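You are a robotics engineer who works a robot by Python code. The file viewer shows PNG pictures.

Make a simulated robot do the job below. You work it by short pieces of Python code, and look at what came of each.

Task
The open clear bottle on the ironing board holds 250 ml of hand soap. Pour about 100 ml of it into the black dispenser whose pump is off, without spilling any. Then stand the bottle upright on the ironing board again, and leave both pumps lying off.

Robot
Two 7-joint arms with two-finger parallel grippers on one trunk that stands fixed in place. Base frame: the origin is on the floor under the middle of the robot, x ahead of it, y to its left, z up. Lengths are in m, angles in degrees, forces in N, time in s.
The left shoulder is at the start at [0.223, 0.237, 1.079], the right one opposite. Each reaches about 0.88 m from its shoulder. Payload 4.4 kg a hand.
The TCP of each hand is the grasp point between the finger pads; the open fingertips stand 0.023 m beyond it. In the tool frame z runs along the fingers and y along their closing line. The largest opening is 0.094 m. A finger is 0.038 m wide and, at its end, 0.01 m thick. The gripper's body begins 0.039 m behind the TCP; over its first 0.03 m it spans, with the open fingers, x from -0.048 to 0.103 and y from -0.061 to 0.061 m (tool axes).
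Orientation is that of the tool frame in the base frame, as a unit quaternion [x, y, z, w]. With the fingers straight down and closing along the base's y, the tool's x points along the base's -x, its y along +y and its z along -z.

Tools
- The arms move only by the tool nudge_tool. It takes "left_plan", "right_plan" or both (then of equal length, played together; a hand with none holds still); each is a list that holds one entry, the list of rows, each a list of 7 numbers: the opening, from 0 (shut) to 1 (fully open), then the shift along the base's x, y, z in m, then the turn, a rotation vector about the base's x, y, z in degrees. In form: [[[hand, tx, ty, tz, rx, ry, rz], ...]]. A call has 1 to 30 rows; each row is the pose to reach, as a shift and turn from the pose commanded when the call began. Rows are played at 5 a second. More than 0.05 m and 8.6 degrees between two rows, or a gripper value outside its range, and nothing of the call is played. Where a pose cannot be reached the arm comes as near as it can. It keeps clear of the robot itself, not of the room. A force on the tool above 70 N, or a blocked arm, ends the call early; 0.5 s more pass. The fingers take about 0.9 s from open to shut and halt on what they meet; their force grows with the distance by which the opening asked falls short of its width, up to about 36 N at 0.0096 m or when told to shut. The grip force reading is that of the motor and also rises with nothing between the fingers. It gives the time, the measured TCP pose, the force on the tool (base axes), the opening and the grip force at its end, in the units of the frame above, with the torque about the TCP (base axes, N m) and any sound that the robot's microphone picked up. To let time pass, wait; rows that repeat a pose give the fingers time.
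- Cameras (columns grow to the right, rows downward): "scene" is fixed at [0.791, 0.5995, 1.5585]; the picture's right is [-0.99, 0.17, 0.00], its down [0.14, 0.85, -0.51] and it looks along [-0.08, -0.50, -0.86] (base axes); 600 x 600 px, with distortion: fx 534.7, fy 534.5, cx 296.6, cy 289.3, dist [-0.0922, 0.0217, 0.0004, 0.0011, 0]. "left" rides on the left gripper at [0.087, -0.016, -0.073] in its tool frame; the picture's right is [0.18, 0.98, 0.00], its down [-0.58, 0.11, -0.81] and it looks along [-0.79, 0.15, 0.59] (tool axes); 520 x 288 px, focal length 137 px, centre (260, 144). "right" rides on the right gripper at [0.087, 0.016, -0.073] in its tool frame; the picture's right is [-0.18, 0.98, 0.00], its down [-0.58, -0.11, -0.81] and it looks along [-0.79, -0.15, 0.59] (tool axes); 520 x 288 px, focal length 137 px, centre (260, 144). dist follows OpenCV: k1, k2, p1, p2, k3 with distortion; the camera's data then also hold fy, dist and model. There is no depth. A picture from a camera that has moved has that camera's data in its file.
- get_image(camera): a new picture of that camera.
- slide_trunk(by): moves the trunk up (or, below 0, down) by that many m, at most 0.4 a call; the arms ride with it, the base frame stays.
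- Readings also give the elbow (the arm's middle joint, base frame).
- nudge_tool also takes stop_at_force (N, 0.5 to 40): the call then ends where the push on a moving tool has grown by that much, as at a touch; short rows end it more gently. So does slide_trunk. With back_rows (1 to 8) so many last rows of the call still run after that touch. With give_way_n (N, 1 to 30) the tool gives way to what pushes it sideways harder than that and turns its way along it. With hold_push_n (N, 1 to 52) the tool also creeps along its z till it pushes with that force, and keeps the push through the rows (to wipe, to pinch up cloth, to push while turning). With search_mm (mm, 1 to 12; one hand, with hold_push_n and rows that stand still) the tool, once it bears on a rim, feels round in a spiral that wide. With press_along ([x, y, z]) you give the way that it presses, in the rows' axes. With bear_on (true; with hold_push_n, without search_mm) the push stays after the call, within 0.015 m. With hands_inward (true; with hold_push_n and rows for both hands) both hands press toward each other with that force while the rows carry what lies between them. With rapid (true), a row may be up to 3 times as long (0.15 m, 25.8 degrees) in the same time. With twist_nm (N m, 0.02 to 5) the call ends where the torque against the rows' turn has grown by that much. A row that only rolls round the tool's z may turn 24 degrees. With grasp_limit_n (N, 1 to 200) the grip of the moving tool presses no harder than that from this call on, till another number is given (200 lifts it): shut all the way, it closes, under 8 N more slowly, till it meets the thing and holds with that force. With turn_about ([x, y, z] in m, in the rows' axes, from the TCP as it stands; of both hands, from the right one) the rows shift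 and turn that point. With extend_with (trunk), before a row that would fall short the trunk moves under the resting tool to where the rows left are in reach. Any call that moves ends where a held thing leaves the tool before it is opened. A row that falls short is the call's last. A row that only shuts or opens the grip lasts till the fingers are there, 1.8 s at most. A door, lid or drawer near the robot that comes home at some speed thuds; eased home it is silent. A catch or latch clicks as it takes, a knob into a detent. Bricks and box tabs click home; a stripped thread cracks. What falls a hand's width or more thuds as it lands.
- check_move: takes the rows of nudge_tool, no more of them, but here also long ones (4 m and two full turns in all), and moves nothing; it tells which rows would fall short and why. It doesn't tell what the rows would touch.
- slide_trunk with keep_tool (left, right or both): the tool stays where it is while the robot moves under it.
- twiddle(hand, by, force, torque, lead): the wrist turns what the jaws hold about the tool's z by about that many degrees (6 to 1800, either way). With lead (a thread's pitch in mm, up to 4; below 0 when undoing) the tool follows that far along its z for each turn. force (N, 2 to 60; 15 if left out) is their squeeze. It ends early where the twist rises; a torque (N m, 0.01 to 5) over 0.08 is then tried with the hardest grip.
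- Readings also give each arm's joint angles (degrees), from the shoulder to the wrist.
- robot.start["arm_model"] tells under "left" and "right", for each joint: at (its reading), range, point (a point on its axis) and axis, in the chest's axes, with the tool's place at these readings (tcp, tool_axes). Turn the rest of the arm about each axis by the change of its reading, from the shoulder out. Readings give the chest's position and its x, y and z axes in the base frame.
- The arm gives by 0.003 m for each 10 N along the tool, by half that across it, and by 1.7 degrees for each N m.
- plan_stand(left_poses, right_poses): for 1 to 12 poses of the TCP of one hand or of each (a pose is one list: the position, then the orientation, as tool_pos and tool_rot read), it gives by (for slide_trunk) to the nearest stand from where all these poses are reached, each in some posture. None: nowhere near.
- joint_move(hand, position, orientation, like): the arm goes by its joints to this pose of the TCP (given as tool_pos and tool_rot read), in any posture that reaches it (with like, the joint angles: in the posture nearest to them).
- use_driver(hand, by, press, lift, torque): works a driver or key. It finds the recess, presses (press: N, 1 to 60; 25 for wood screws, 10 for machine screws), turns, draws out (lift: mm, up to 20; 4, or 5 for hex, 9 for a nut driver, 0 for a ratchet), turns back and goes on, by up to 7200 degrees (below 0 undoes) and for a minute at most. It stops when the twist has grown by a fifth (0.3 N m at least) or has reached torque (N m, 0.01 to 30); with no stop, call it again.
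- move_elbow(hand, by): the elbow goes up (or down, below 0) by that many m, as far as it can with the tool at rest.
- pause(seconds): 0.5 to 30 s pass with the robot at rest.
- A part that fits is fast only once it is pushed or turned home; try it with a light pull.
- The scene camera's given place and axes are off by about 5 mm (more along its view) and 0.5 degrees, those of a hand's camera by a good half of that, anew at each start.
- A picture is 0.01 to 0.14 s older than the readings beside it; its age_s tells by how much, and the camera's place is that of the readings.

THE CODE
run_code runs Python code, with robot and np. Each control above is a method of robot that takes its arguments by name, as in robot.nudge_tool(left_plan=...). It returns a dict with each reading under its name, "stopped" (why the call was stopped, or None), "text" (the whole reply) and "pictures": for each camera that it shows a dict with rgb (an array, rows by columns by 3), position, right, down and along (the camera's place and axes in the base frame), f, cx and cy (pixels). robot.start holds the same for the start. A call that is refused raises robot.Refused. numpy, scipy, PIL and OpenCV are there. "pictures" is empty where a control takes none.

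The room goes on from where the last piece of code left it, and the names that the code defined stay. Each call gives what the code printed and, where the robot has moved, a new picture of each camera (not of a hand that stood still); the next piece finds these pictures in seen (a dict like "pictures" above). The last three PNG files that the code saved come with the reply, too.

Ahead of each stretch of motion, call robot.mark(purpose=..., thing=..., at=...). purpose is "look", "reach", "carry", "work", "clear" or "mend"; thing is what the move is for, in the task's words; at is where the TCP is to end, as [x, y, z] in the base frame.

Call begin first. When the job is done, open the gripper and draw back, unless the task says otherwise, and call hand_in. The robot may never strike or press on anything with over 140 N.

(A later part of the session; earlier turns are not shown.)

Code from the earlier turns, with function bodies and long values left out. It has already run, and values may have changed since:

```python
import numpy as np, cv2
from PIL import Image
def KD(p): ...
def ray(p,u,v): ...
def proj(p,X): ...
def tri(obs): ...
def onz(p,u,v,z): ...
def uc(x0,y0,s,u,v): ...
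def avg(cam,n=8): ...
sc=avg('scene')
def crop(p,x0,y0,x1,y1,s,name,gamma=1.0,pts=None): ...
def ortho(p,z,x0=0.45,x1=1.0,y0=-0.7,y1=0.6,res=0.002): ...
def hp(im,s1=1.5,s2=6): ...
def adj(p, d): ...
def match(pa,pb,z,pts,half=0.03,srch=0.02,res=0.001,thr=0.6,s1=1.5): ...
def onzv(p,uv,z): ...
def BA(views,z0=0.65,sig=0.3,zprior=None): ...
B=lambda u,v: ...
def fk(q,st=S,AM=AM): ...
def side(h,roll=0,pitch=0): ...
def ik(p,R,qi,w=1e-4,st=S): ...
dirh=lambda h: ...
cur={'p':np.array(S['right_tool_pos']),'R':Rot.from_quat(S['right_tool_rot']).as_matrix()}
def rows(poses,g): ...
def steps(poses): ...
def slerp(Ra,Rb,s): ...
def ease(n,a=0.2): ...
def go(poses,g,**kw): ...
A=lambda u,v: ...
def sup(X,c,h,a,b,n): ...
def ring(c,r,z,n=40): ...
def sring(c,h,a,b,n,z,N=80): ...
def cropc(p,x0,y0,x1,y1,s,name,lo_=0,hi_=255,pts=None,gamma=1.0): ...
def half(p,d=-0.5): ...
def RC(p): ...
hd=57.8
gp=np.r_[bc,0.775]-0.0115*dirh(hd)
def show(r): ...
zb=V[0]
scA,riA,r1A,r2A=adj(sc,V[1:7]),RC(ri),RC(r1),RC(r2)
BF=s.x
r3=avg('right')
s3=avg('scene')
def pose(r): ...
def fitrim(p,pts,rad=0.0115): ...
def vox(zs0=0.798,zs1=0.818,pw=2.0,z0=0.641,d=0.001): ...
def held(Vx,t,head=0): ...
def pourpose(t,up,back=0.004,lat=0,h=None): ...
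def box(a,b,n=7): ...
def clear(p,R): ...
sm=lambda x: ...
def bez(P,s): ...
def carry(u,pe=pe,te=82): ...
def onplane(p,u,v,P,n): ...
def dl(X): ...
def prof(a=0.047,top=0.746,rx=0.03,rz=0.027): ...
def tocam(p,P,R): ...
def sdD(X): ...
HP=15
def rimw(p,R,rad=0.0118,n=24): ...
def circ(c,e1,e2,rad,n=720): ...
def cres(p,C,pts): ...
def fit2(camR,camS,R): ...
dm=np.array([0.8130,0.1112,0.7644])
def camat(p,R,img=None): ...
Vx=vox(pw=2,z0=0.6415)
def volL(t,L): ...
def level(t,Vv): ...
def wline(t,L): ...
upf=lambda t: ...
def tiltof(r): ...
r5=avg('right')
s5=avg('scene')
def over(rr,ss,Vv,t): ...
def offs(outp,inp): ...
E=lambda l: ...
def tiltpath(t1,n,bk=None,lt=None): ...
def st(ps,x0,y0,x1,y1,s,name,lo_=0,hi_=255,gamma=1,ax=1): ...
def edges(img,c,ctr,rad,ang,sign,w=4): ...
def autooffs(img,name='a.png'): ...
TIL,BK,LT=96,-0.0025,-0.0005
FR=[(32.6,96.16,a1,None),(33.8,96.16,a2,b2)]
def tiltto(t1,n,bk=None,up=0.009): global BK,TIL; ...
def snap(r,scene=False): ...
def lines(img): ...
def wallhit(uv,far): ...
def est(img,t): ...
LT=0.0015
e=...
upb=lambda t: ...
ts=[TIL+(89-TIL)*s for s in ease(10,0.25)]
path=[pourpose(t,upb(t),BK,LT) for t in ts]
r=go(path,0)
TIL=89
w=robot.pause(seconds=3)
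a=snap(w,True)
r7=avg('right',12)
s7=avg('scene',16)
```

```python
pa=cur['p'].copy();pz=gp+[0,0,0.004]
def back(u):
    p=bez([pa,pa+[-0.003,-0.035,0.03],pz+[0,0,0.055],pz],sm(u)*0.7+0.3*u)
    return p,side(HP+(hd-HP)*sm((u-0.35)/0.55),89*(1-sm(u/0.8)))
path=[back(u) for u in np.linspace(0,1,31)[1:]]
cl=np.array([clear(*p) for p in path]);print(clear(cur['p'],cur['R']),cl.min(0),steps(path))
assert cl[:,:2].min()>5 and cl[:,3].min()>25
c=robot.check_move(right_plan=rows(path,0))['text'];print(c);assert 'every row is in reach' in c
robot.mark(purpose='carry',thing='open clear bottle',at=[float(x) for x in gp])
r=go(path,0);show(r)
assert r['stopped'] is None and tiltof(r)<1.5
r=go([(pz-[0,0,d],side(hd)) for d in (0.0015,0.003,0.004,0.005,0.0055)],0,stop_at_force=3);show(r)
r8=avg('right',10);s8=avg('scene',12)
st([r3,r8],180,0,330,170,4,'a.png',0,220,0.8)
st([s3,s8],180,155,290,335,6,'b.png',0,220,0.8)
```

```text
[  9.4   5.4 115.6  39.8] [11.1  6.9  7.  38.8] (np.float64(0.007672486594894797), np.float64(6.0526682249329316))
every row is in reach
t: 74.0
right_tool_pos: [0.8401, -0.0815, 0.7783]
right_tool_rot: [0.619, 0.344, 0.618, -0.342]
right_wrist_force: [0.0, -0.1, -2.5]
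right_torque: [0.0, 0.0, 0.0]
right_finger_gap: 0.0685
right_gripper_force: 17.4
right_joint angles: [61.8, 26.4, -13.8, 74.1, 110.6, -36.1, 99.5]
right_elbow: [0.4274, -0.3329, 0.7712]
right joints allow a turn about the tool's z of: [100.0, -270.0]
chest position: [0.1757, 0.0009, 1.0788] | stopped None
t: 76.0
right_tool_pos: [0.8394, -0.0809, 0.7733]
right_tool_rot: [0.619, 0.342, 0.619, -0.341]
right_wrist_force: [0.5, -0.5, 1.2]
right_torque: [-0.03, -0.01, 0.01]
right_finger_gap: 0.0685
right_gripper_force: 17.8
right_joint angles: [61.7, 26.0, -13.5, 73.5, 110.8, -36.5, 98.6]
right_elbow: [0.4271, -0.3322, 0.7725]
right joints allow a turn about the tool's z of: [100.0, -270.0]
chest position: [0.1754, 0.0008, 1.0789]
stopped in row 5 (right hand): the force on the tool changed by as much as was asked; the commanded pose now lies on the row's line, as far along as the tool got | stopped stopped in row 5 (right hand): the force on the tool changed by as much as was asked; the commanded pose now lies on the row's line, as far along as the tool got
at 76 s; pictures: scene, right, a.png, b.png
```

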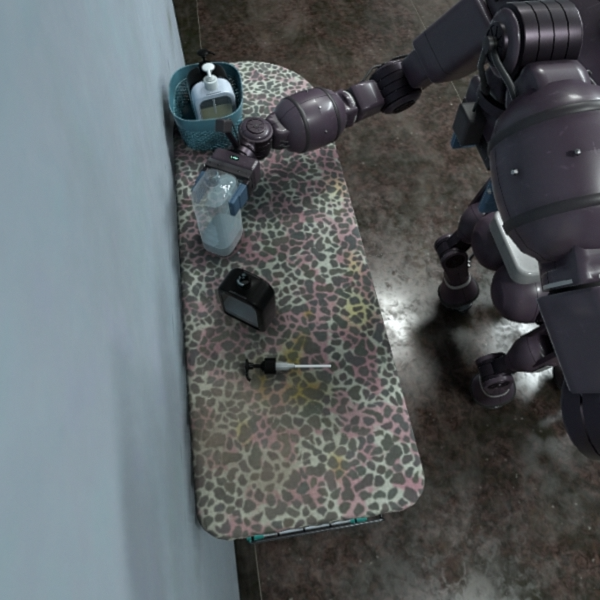

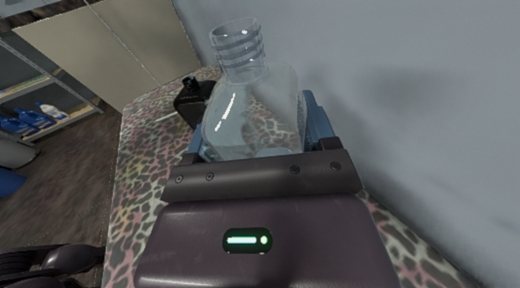

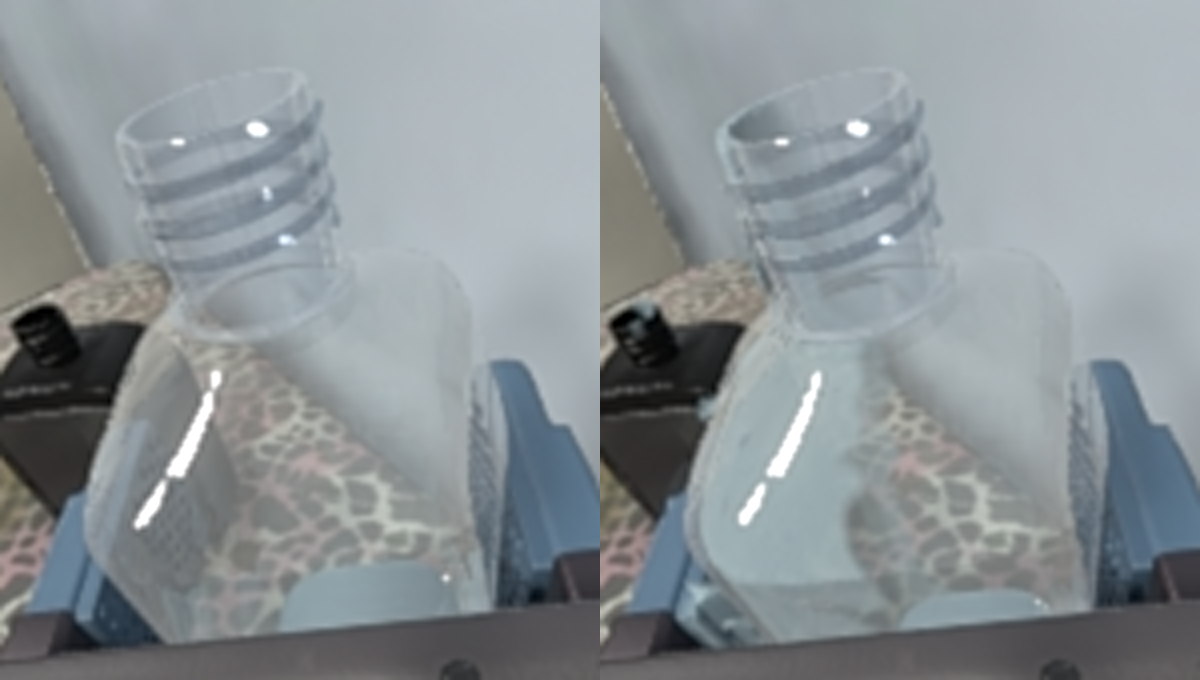

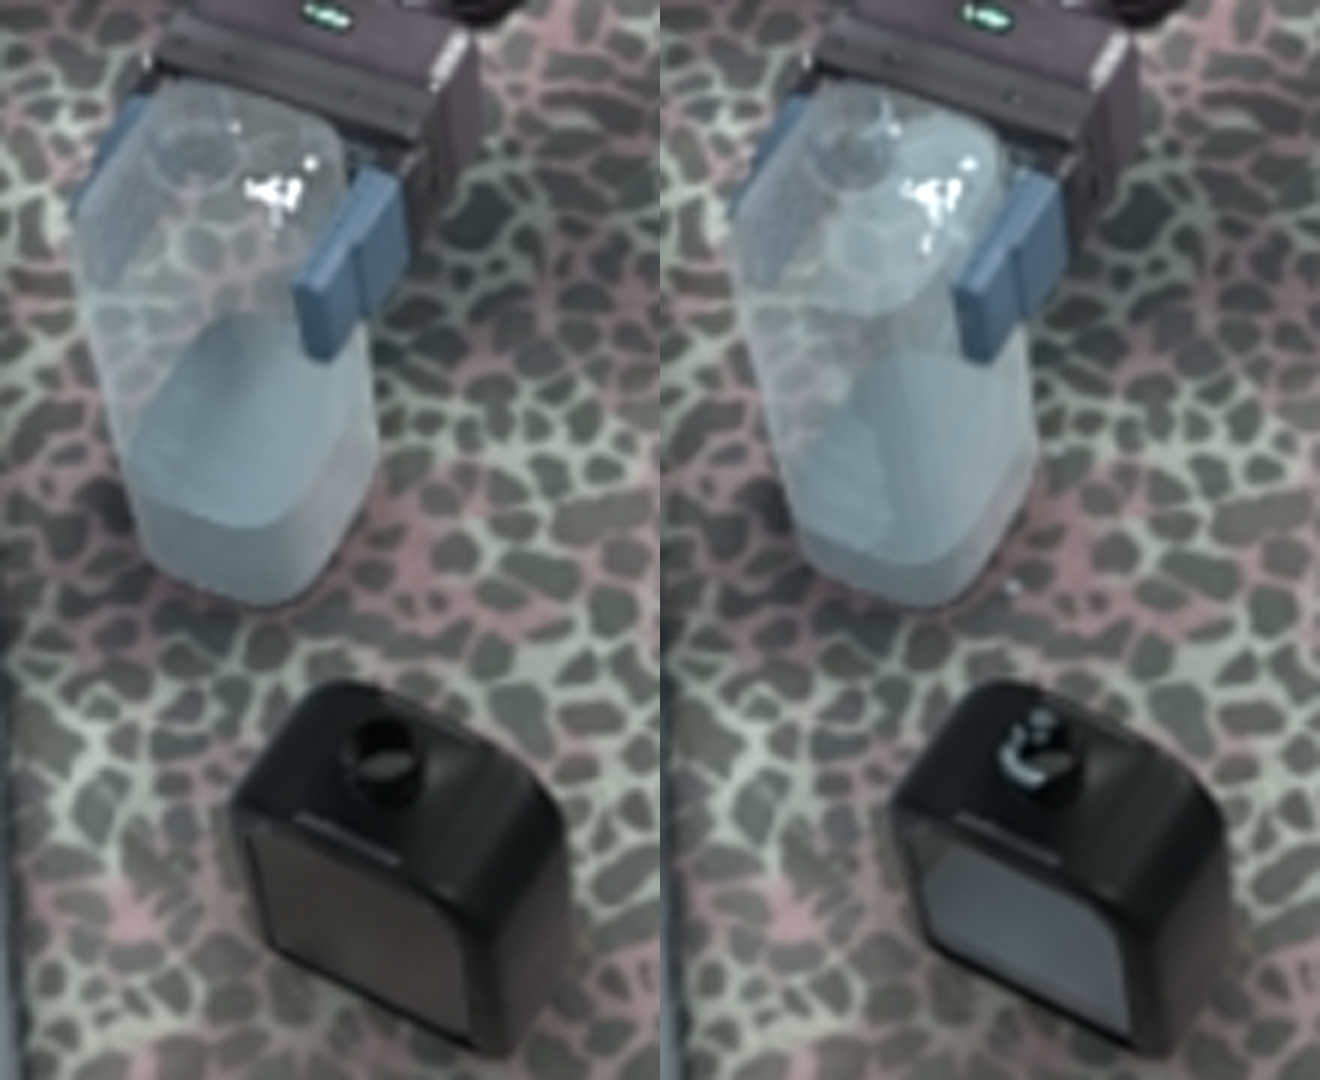

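```python
pa=cur['p'].copy();Ra=cur['R'].copy();pend=pa-0.12*dirh(hd)+[-0.02,0,0.085]
path=[(pa,Ra)]+[(bez([pa,pa-0.075*dirh(hd)+[0,0,0.03],pend],s),Ra) for s in ease(10,0.35)]
robot.mark(purpose='clear',thing='open clear bottle',at=[float(x) for x in pend])
r=go(path,1);show(r)
r9=avg('right',10);s9=avg('scene',12)
st([sc,s9],175,150,295,340,5,'b.png',0,220,0.8)
crop(r9,150,40,350,170,6,'a.png',0.7)
```

```text
t: 79.4
right_tool_pos: [0.7553, -0.1824, 0.86]
right_tool_rot: [0.619, 0.343, 0.619, -0.341]
right_wrist_force: [-0.6, -0.1, 0.2]
right_torque: [0.01, 0.03, 0.0]
right_finger_gap: 0.094
right_gripper_force: 0.0
right_joint angles: [48.6, 43.2, -9.0, 100.5, 109.5, -33.8, 117.7]
right_elbow: [0.3566, -0.4559, 0.7942]
right joints allow a turn about the tool's z of: [90.0, -290.0]
chest position: [0.1754, 0.0007, 1.0789] | stopped None
at 81 s; pictures: scene, right, b.png, a.png
```

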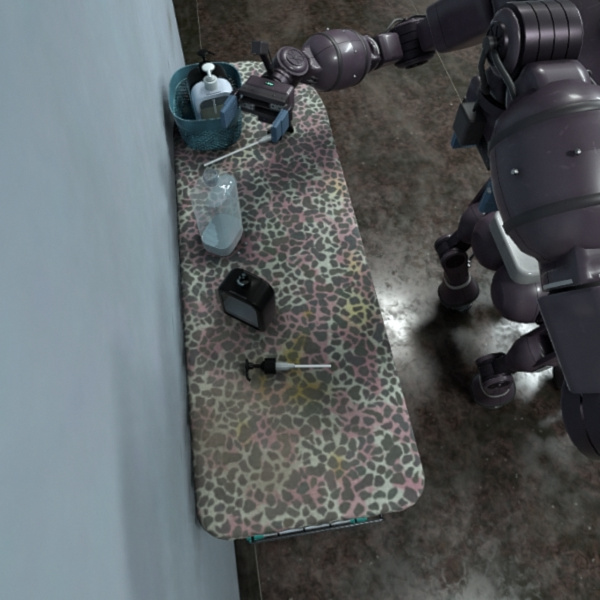

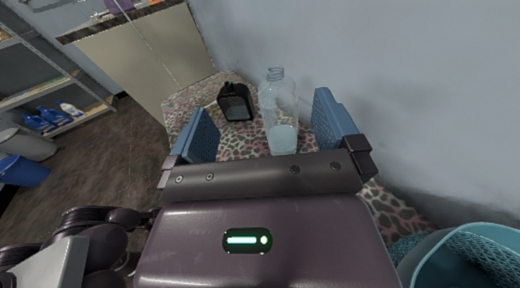

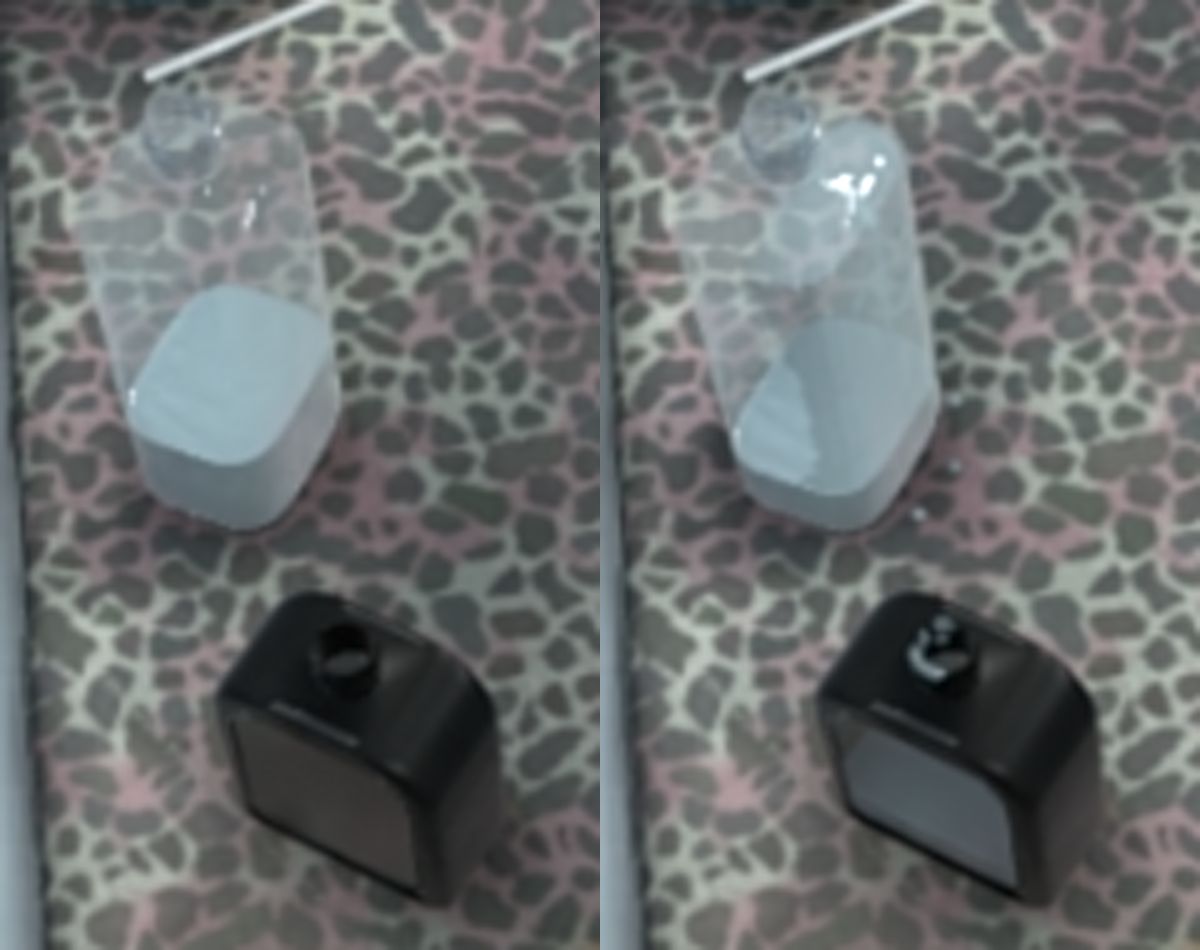

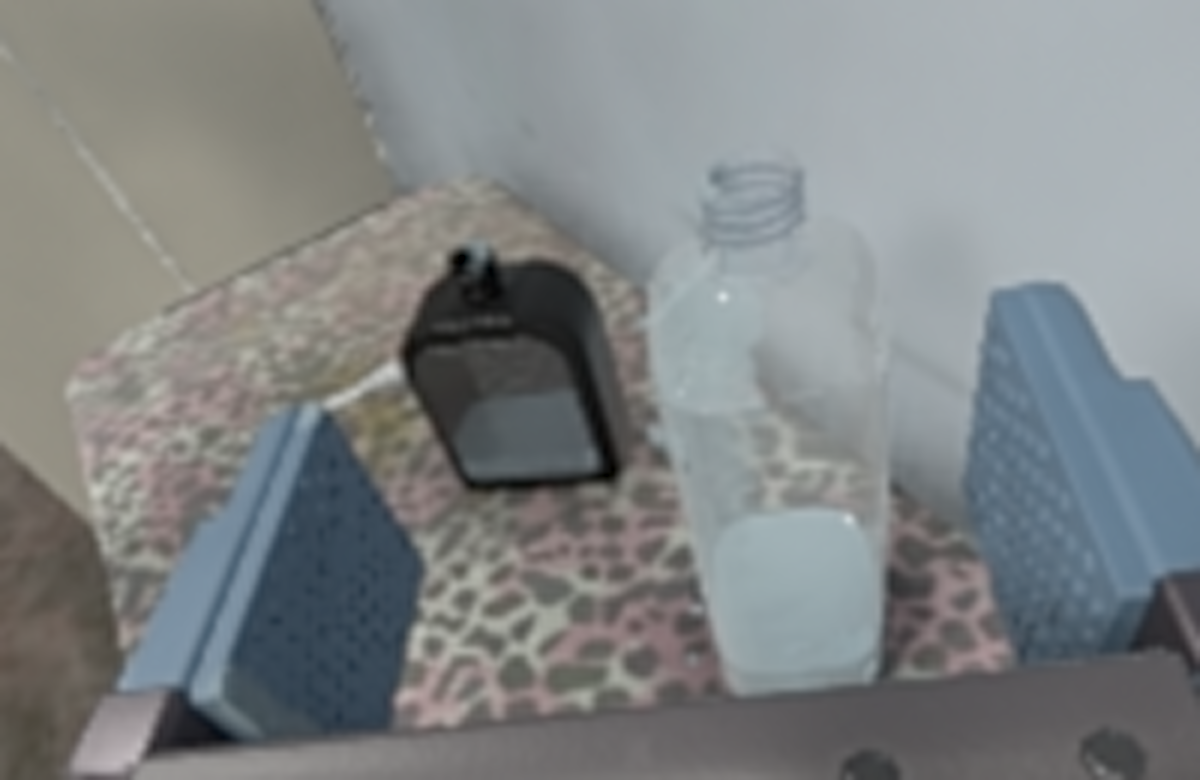

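```python
r9=avg('right',10);s9=avg('scene',16);r9A=RC(r9)
def vedge(img,xs,y0,y1,sign):
    g=img['rgbf'].mean(2)[:,xs[0]:xs[1]].mean(1);d=np.gradient(g)*sign;i=y0+d[y0:y1].argmax()
    return i+.5*(d[i-1]-d[i+1])/(d[i-1]-2*d[i]+d[i+1])
res=[]
for im,(a,b) in ((sc,(238,248)),(s9,(244,252))):
    top=vedge(im,(220,224),a,b,-1);bot=vedge(im,(221,226),253,259,-1);res.append((top,bot));print(top,bot)
X0=onz(scA,221.5,res[0][0],BF[6]);k=(proj(scA,X0-[0,0,0.02])[0,1]-res[0][0])/20
drop=((res[1][0]-res[1][1])-(res[0][0]-res[0][1]))/k;print('level drop mm',drop,'ml',250-Vx[Vx[:,0]<BF[6]-drop/1000-0.8428,2].sum(),drop*5.15)
v=vedge(r9,(233,240),102,109,1);print('dispenser far waterline',v,dl(onplane(r9A,236,v,dm+0.023*dirh(50),dirh(50))),zb)
cropc(r9,210,75,265,130,16,'a.png',10,150)
d=np.abs(s9['rgbf']/s9['rgbf'][330:480,220:380].mean()-sc['rgbf']/sc['rgbf'][330:480,220:380].mean()).mean(2)
Image.fromarray(cv2.resize(np.clip(d[30:560,150:440]*400,0,255).astype(np.uint8),None,fx=2,fy=2,interpolation=cv2.INTER_NEAREST)).save('b.png')
```

```text
242.26680672268907 255.13320375028584
248.66577791718947 255.24816369359917
level drop mm 21.962429822189524 ml 112.24489795918362 113.10651358427606
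dispenser far waterline 105.64183976261127 [-0.0152  0.023   0.6662] 0.6382150341245785
at 81 s; pictures: a.png, b.png
```

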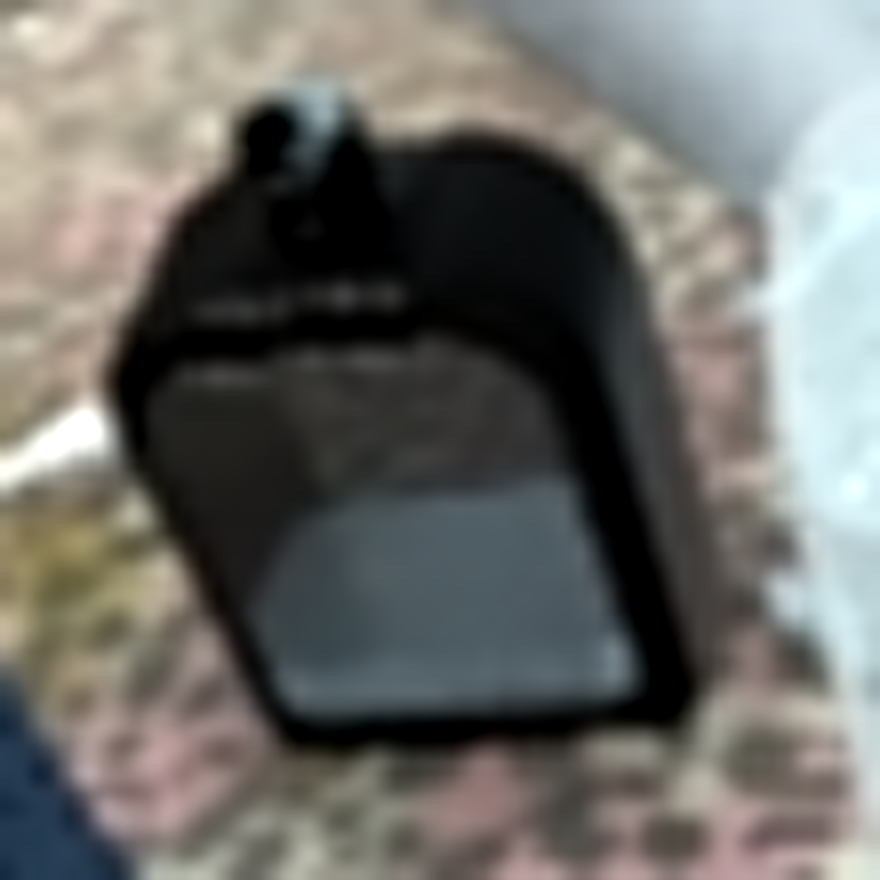

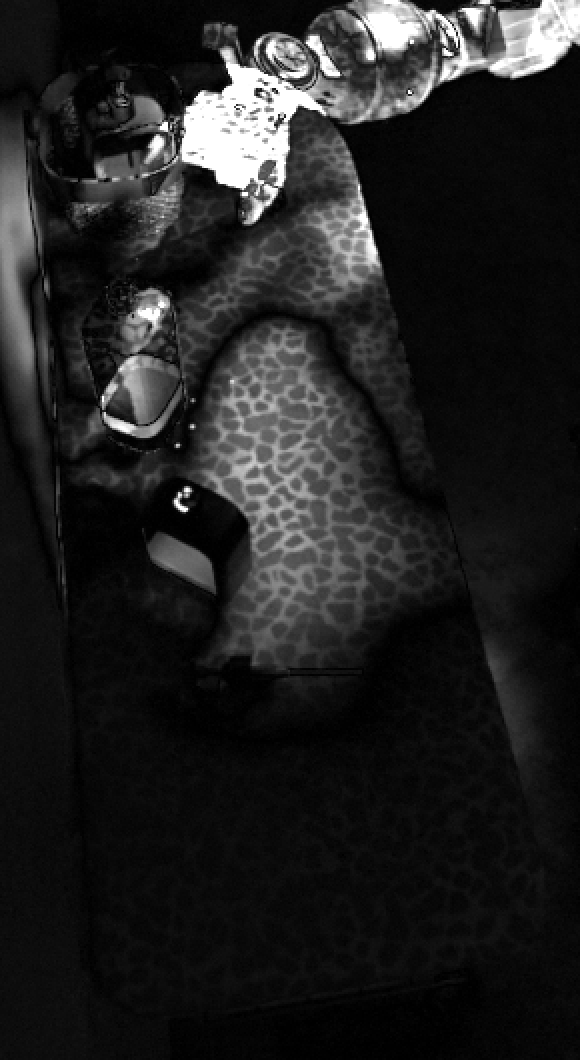

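Request:
hand_in()

```text
Handed in.
```

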